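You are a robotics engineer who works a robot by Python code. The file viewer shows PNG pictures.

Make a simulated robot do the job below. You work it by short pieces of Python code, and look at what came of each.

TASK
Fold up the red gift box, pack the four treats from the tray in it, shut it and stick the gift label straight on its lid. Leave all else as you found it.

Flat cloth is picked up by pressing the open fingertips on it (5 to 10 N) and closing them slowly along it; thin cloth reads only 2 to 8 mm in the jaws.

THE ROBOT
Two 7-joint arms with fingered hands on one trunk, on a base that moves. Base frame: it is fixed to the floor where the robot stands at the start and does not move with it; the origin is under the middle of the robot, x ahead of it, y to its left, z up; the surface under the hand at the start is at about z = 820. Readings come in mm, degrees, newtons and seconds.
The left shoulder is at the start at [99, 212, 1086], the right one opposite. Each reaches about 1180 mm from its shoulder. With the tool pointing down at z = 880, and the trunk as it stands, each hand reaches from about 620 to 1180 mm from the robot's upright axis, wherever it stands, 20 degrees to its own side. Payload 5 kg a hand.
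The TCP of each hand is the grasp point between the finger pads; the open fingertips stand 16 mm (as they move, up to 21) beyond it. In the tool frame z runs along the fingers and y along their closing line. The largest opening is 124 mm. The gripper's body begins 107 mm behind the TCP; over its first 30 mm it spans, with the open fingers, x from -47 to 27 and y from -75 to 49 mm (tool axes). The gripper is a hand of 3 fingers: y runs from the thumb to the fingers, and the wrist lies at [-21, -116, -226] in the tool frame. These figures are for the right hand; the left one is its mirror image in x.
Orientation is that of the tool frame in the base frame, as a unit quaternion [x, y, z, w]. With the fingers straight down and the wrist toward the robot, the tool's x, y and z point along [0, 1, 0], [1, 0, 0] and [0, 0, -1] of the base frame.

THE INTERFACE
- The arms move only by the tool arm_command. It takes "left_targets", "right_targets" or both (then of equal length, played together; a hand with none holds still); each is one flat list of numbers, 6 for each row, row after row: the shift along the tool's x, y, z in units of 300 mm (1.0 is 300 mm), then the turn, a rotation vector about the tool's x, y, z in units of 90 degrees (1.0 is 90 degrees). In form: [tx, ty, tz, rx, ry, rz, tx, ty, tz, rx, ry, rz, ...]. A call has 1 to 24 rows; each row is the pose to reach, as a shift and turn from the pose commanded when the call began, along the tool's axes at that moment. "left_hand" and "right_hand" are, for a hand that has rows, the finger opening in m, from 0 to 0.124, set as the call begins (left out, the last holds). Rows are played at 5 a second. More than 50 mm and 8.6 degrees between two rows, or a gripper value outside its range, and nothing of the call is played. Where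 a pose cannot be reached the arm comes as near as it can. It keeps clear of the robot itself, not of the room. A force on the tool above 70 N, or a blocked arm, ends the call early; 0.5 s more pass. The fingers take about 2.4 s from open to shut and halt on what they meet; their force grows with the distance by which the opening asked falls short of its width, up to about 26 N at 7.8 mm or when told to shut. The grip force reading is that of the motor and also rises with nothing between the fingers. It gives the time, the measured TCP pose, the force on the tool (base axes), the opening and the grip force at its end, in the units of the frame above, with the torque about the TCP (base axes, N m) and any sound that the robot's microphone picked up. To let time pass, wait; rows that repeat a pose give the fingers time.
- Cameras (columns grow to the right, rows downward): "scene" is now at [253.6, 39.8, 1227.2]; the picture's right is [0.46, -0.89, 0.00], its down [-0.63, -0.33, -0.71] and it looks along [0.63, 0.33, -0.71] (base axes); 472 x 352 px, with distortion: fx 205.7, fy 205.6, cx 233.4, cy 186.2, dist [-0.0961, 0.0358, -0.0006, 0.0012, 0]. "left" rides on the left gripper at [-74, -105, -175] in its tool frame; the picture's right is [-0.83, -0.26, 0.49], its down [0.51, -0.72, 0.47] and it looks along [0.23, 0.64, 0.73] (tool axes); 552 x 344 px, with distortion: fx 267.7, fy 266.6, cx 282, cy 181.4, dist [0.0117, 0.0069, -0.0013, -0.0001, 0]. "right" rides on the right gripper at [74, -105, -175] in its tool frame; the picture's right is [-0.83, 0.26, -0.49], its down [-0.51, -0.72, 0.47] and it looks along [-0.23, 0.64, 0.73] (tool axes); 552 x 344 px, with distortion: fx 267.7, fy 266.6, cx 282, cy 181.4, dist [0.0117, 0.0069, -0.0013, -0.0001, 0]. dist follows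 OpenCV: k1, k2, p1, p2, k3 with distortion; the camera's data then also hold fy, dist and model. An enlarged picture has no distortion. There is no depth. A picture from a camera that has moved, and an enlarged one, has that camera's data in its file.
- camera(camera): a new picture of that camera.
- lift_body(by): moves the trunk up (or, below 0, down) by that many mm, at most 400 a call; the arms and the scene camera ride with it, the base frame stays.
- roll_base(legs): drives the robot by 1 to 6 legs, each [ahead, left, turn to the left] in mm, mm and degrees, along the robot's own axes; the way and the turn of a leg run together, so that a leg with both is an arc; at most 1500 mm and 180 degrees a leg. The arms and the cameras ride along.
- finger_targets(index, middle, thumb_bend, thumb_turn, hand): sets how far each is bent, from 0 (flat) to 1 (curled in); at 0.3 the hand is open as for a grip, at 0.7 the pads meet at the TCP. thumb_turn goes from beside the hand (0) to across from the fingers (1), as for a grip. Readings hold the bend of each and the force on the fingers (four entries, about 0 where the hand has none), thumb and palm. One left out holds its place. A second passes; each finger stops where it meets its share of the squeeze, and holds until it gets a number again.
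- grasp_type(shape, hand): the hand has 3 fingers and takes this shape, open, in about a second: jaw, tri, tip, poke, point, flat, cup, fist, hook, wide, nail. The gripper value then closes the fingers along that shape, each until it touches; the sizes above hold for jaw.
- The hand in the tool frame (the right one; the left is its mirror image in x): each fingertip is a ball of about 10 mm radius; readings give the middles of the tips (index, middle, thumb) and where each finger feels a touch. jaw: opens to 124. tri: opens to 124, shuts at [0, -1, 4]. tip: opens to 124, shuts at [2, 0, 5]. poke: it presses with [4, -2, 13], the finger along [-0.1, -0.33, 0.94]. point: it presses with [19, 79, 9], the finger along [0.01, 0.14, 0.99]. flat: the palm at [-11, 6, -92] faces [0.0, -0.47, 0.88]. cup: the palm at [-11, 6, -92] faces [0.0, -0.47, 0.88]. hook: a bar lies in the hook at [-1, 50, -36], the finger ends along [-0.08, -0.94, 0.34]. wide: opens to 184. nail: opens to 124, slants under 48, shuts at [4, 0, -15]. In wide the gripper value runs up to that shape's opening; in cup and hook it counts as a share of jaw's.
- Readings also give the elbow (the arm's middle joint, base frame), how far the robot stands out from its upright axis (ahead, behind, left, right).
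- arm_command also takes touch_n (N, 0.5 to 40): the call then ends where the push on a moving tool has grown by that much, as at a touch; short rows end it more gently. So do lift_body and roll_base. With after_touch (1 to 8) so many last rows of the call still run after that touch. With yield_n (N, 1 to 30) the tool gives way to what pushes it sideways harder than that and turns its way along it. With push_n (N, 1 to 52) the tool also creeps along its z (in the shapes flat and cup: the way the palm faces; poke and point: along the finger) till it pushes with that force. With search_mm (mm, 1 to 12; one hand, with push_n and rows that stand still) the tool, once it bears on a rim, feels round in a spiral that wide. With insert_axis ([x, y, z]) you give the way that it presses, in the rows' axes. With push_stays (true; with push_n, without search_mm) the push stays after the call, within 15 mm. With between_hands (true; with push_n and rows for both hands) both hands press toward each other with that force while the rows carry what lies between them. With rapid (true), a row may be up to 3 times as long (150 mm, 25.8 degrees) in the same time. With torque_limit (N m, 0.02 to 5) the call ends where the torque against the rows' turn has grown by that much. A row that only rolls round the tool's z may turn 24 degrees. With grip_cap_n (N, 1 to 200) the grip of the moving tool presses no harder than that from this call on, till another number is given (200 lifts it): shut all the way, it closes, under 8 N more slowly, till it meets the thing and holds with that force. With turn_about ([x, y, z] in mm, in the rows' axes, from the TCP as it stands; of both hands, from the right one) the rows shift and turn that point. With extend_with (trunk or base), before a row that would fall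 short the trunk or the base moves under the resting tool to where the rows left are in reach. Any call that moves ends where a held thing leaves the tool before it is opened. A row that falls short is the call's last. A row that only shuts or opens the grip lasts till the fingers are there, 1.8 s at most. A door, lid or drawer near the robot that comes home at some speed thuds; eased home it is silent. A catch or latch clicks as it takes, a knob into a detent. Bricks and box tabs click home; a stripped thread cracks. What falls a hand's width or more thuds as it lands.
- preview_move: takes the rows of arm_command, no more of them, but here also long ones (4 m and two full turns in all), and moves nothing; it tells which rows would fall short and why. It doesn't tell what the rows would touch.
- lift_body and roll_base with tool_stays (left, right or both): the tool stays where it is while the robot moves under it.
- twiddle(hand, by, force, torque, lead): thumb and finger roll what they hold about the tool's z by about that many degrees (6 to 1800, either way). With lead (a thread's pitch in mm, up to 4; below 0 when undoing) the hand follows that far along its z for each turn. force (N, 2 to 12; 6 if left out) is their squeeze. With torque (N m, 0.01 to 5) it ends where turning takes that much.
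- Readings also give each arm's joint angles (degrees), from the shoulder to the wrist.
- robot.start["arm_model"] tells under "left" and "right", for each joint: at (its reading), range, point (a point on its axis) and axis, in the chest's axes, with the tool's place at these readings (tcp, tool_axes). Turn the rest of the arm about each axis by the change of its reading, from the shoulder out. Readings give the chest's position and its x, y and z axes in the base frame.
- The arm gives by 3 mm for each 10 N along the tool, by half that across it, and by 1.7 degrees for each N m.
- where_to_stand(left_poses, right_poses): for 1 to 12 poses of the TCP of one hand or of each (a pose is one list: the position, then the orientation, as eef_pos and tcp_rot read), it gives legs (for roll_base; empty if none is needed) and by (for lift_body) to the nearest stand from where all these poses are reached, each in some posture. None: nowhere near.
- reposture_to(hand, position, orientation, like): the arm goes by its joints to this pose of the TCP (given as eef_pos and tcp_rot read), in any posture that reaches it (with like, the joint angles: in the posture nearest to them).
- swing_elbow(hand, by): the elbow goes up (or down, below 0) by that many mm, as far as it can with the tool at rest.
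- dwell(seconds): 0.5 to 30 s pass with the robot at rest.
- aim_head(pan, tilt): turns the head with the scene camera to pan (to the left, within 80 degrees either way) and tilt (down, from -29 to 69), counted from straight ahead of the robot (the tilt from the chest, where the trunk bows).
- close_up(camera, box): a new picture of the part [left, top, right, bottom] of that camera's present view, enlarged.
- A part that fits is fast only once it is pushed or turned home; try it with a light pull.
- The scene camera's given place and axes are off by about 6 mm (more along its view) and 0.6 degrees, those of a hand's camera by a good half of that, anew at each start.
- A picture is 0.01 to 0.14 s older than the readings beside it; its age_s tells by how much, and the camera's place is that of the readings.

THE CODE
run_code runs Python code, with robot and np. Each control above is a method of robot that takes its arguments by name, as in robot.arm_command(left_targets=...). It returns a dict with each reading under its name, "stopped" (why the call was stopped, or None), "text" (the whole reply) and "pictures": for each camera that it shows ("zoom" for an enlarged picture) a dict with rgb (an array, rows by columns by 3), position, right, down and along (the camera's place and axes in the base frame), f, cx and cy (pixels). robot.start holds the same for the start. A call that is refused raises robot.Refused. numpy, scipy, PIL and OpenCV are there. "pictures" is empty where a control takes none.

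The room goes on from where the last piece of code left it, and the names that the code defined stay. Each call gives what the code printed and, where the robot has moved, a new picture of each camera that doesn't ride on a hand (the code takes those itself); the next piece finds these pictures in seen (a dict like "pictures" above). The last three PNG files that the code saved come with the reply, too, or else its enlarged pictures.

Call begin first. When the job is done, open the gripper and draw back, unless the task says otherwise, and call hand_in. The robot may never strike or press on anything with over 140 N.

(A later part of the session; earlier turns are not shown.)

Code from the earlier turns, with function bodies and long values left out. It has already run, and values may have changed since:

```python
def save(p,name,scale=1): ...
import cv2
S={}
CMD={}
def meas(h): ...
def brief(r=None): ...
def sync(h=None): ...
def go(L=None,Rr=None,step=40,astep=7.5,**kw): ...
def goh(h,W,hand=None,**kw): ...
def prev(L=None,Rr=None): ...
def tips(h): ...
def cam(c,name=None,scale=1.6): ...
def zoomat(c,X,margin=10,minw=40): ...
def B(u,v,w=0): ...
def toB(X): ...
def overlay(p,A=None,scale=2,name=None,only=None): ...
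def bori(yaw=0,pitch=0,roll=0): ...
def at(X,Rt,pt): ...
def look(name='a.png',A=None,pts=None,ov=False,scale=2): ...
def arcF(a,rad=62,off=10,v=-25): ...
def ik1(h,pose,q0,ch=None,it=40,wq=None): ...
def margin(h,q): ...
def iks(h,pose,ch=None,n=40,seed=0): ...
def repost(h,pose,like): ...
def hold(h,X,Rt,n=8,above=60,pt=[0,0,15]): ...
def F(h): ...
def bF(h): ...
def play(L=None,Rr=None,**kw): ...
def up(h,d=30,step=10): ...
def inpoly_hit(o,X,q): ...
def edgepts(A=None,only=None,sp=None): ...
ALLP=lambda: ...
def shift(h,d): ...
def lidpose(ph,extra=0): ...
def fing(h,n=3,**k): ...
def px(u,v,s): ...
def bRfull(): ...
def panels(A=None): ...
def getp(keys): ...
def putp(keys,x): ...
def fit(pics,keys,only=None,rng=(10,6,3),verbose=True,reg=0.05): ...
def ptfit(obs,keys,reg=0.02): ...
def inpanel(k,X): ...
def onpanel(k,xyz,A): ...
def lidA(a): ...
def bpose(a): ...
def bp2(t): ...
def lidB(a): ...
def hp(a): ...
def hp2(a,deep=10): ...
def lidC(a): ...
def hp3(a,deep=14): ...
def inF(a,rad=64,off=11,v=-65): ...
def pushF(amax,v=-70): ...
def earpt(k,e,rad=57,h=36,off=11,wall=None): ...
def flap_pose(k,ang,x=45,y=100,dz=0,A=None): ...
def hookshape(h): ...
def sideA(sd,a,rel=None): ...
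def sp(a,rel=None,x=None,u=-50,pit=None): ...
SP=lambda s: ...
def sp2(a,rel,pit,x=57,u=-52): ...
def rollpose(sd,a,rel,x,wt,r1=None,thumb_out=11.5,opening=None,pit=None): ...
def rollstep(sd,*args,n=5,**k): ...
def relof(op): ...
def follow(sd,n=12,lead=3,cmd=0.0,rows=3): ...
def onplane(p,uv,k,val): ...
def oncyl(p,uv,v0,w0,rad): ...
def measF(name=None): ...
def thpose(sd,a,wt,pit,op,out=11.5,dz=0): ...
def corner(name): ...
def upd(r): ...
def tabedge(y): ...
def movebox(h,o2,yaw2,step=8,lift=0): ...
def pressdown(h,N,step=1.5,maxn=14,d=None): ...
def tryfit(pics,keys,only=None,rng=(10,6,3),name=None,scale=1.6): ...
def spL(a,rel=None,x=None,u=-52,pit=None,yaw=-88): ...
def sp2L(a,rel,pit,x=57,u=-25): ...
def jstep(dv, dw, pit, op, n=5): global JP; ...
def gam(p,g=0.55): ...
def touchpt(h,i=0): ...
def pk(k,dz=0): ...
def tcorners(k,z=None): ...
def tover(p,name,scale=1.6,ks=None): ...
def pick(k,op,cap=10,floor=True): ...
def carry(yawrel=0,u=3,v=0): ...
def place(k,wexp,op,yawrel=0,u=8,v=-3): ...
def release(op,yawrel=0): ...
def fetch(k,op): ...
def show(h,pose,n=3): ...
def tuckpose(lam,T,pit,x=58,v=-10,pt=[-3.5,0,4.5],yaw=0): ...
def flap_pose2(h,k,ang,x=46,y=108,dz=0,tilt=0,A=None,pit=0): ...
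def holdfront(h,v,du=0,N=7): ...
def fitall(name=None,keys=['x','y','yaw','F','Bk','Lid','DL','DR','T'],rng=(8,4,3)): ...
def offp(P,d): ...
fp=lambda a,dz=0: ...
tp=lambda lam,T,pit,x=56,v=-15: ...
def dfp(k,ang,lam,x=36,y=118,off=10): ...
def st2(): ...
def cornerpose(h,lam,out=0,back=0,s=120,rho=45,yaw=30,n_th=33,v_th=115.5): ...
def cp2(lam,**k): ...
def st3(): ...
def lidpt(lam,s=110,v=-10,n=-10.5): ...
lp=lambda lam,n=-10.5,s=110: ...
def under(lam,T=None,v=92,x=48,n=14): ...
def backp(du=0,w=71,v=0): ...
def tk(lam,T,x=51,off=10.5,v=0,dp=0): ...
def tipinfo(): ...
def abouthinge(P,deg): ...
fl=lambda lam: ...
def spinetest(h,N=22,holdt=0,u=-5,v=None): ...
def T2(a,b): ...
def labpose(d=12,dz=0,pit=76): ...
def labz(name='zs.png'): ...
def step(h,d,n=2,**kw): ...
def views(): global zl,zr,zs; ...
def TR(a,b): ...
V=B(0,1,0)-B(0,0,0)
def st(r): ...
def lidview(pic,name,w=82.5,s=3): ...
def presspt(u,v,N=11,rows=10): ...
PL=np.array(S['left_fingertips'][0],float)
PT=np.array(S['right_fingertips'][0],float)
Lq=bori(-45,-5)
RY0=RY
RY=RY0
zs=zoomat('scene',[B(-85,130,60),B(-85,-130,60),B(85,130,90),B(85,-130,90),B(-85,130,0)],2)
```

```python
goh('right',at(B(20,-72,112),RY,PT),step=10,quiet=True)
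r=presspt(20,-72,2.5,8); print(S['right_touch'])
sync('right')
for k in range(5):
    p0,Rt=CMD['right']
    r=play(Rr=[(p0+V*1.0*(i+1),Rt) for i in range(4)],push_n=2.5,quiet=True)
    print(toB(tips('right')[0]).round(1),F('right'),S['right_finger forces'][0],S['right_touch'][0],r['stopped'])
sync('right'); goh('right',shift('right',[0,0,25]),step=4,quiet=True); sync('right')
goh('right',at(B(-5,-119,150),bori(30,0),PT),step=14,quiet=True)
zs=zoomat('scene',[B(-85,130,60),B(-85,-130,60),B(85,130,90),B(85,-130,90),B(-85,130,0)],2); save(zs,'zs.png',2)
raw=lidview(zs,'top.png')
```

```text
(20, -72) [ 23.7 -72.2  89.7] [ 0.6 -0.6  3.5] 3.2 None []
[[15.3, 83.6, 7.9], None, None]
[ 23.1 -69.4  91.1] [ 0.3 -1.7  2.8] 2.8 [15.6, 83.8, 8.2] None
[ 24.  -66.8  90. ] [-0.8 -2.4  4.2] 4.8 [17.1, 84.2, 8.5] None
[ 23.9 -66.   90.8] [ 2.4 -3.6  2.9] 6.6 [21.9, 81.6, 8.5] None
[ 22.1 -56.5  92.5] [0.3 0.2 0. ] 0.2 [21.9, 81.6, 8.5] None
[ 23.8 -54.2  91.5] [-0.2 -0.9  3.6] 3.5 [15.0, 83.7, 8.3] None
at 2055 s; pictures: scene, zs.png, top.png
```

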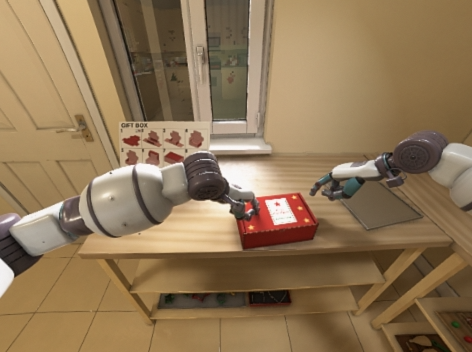

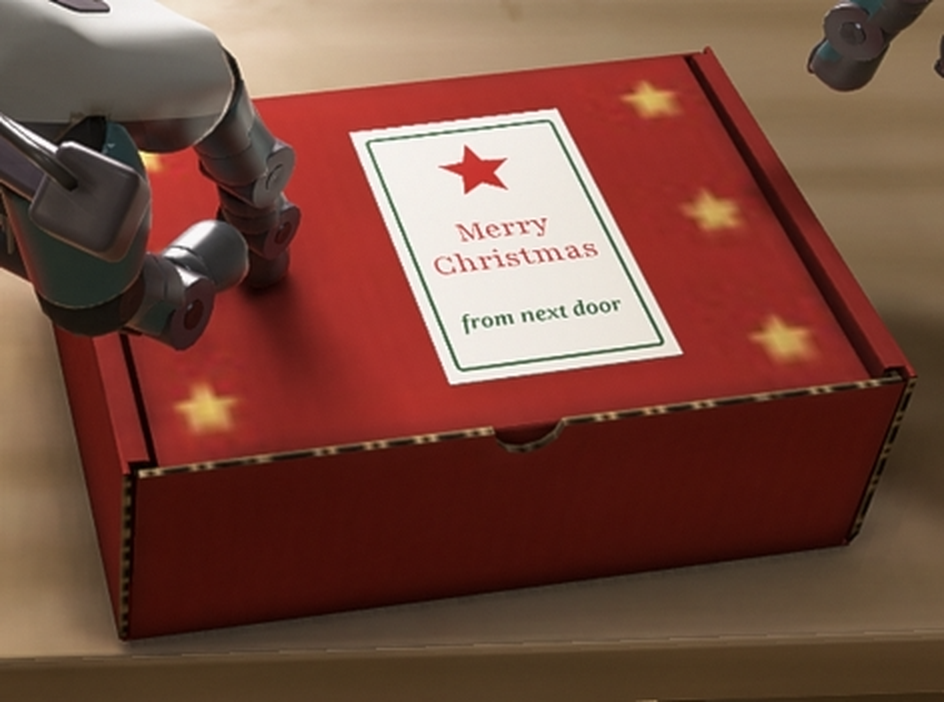

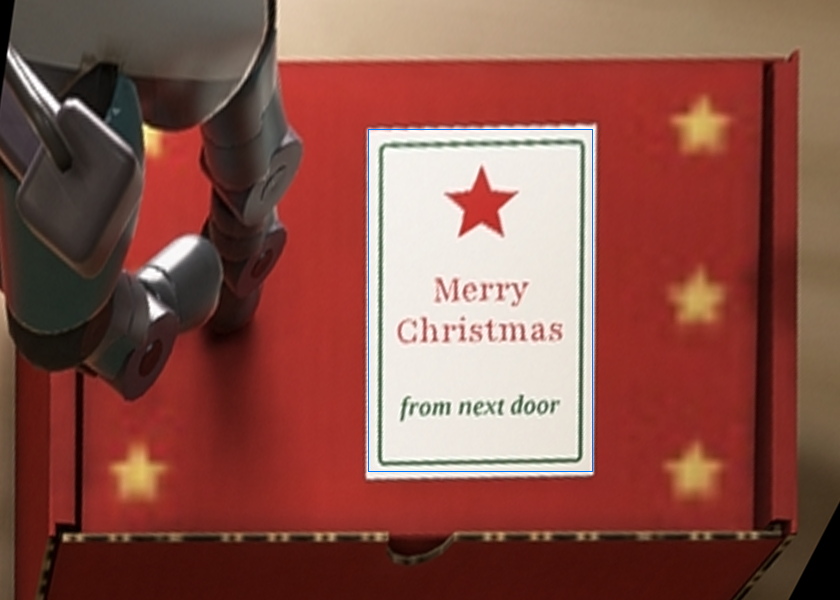

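```python
sync(); goh('left',shift('left',[0,0,35]),step=5,quiet=True); sync()
Lq=bori(-45,0); Rq=bori(30,0)
z0=zoomat('scene',[B(-90,140,0),B(-90,-140,0),B(90,140,100),B(90,-140,100)],2)
spinetest('left',N=20); 
spinetest('right',N=20)
brief()
zs=zoomat('scene',[B(-85,130,60),B(-85,-130,60),B(85,130,90),B(85,-130,90),B(-85,130,0)],2); save(zs,'zs.png',2)
```

```text
left [(np.float64(-0.3), np.float64(94.5)), (np.float64(1.0), np.float64(91.2)), (np.float64(1.9), np.float64(91.3)), (np.float64(6.4), np.float64(89.7)), (np.float64(7.8), np.float64(90.1)), (np.float64(9.1), np.float64(91.5)), (np.float64(12.6), np.float64(91.8)), (np.float64(14.7), np.float64(90.8)), (np.float64(18.1), np.float64(89.6)), (np.float64(21.4), np.float64(90.8))]
right [(np.float64(-0.5), np.float64(96.6)), (np.float64(0.3), np.float64(94.5)), (np.float64(1.5), np.float64(93.2)), (np.float64(3.6), np.float64(92.1)), (np.float64(5.6), np.float64(92.0)), (np.float64(8.6), np.float64(91.9)), (np.float64(11.9), np.float64(93.1)), (np.float64(14.9), np.float64(91.6)), (np.float64(18.3), np.float64(91.5)), (np.float64(18.9), np.float64(91.3)), (np.float64(22.3), np.float64(90.7))]
l p=[502.6 157.5 940. ] F=[-0.3 -0.1 -0.3] w=118.9 ff=[0.0, 0.1, 0.1, 0.0, 0.1, 0.0] q=[88, 50, -66, 125, 52, -72, 40]
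r p=[ 600.5 -188.6  938.7] F=[ 0.3 -0.3  0.5] w=119.2 ff=[0.0, 0.1, 0.0, 0.0, 0.0, 0.0] q=[92, 65, -68, 109, 81, -56, -2]
at 2078 s; pictures: scene, zs.png
```

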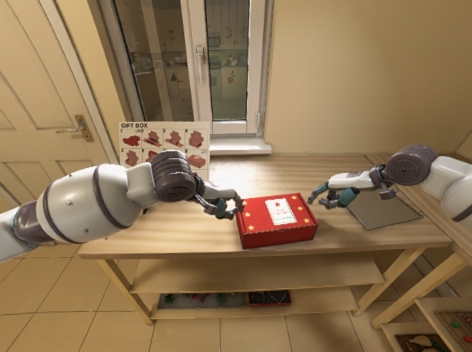

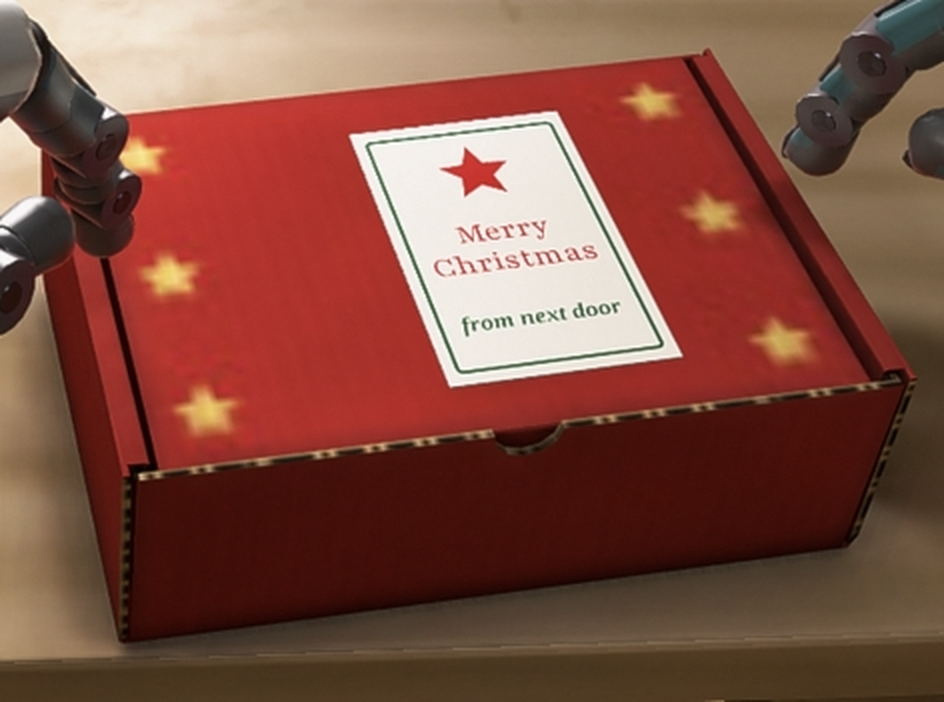

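```python
WL=[shift('left',[0,0,70]),(np.array([520,290,1090.]),bori(-35,5))]
WR=[shift('right',[0,0,70]),(np.array([560,-330,1080.]),bori(10,5))]
prev(L=WL,Rr=WR)
r=go(L=WL,Rr=WR,step=25)
upd(robot.grasp_type(shape='jaw',hand='left')); upd(robot.grasp_type(shape='jaw',hand='right')); sync()
r=play(L=[CMD['left']]*6,Rr=[CMD['right']]*6,lh=0.124,rh=0.124)
r=upd(robot.dwell(seconds=20)); print([l for l in r['text'].split('\n') if 'heard' in l])
zs=zoomat('scene',[B(-85,130,60),B(-85,-130,60),B(85,130,90),B(85,-130,90),B(-85,130,0)],2); save(zs,'zs.png',2)
ps=cam('scene','s.png',2)
pr=cam('right'); pl=cam('left')
save(np.vstack([pl['rgb'],pr['rgb']]),'hands.png',1.4)
# measure label against lid stars
raw=lidview(zs,'/tmp/top.png').astype(int)
m=((raw.min(2)>150)&(np.abs(raw[...,0]-raw[...,2])<45)).astype(np.uint8); m[:90]=0; m[520:]=0; m[:,:300]=0; m[:,660:]=0
m=cv2.morphologyEx(m,cv2.MORPH_CLOSE,np.ones((15,15),np.uint8))
c=max(cv2.findContours(m,cv2.RETR_EXTERNAL,cv2.CHAIN_APPROX_NONE)[0],key=cv2.contourArea); (cx,cy),(a,b),an=cv2.minAreaRect(c)
print('label centre u,v',100-cy/3,140-cx/3,'size',a/3,b/3,'angle',an)
y=((raw[...,1]>120)&(raw[...,0]>150)&(raw[...,2]<120)).astype(np.uint8); y[:80]=0;y[520:]=0;y[:,:100]=0;y[:,745:]=0
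n,lab,stt,ce=cv2.connectedComponentsWithStats(y)
print([(round(100-c[1]/3,1),round(140-c[0]/3,1)) for c,s in zip(ce[1:],stt[1:]) if s[4]>300])
```

```text
every row is in reach
l p=[ 520.1  290.3 1090.3] F=[ 0.2  1.  -0.5] w=118.9 ff=[0.1, 0.0, 0.1, 0.1, 0.0, 0.1] q=[96, 63, -55, 125, 66, -74, 37]
r p=[ 560.2 -329.4 1079.8] F=[0.  0.3 0.8] w=119.2 ff=[0.0, 0.0, 0.0, 0.0, 0.0, 0.0] q=[96, 84, -60, 117, 85, -57, 10]
  > left joints allow a turn about the tool's z of: [210.0, -130.0]
  > right joints allow a turn about the tool's z of: [150.0, -180.0]
l p=[ 520.   290.5 1090.6] F=[ 0.2 -0.4  0.3] w=118.6 ff=[0.0, 0.1, 0.0, 0.0, 0.0, 0.0] q=[96, 63, -55, 125, 66, -74, 37]
r p=[ 560.  -329.3 1079.8] F=[0.  0.  0.4] w=115.9 ff=[0.1, 0.0, 0.1, 0.0, 0.0, 0.0] q=[96, 84, -60, 117, 85, -57, 10]
  > left joints allow a turn about the tool's z of: [210.0, -130.0]
  > right joints allow a turn about the tool's z of: [150.0, -180.0]
[]
label centre u,v -0.668731689453125 -20.179880777994782 size 76.02810668945312 117.557373046875 angle 0.17468170821666718
[(np.float64(56.3), np.float64(92.9)), (np.float64(58.0), np.float64(-93.6)), (np.float64(-0.7), np.float64(93.8)), (np.float64(0.1), np.float64(-92.7)), (np.float64(-58.2), np.float64(94.3)), (np.float64(-57.2), np.float64(-91.2))]
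at 2106 s; pictures: scene, s.png, hands.png, top.png
```

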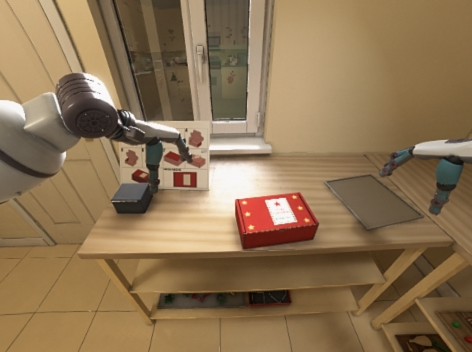

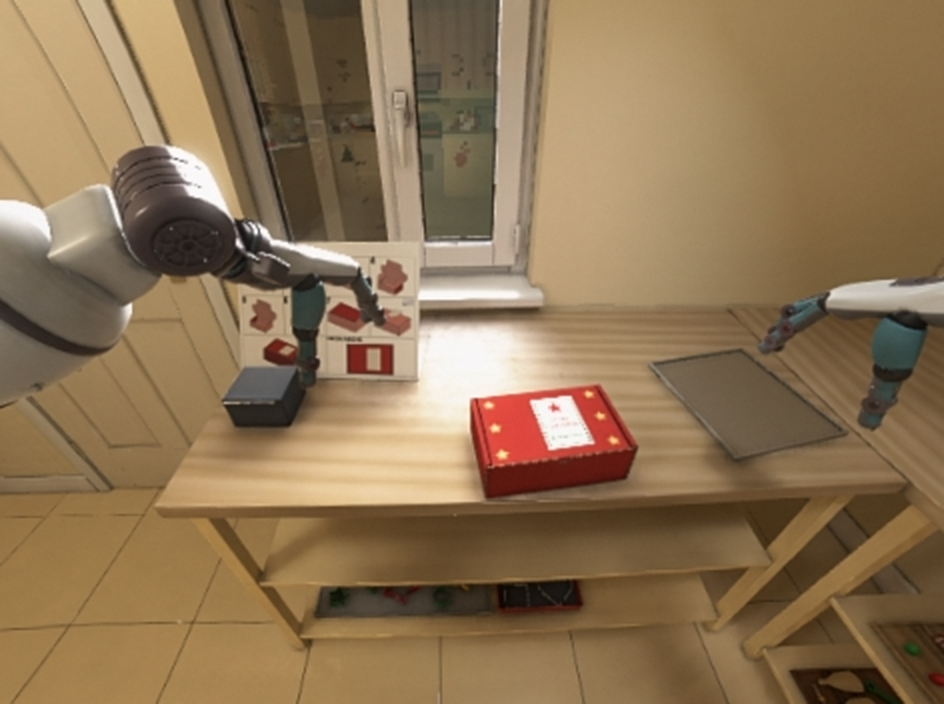

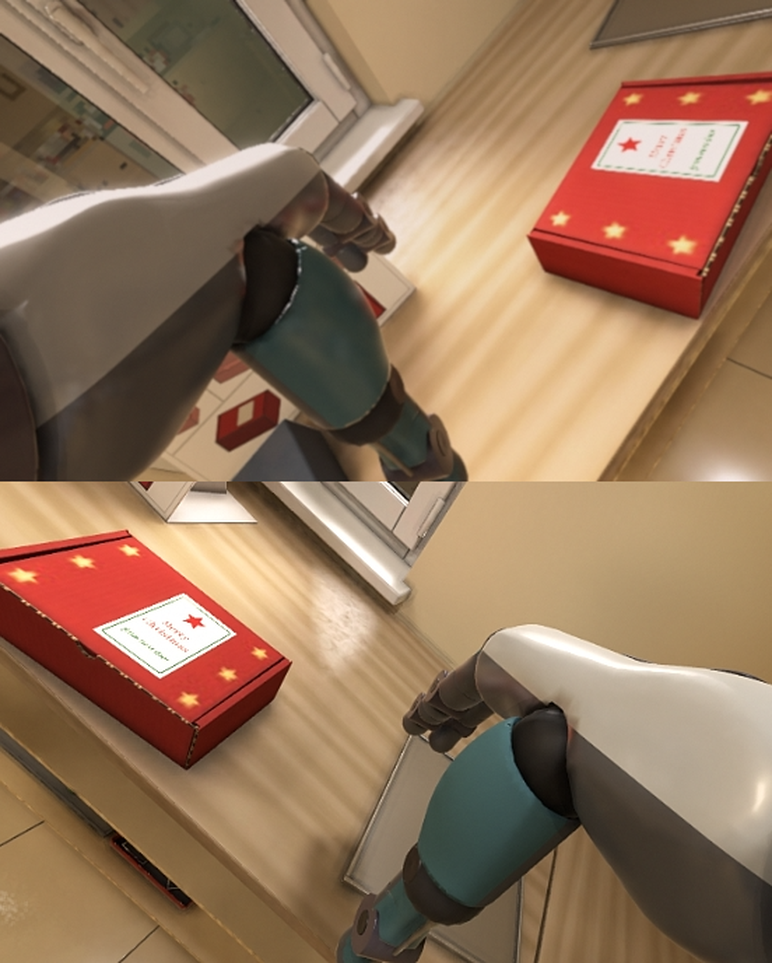

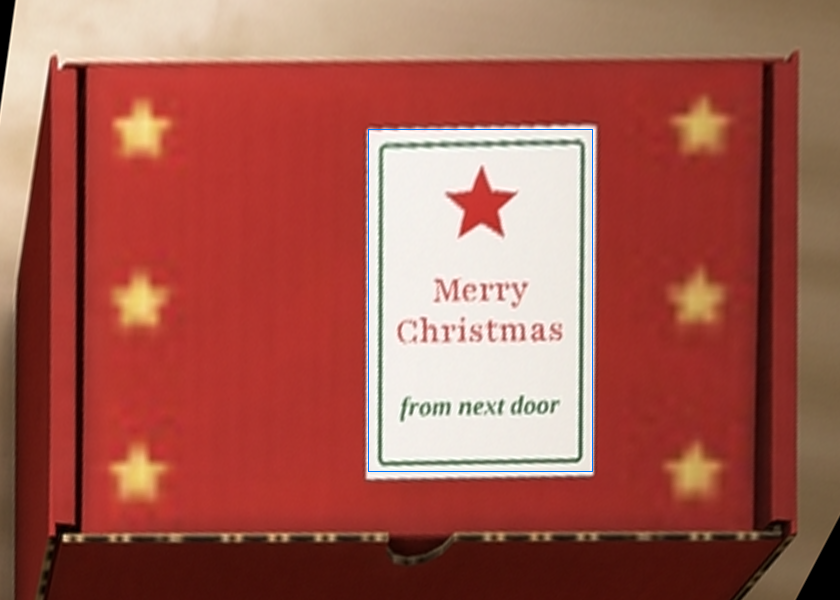

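Request:
hand_in()

```text
Handed in.
```

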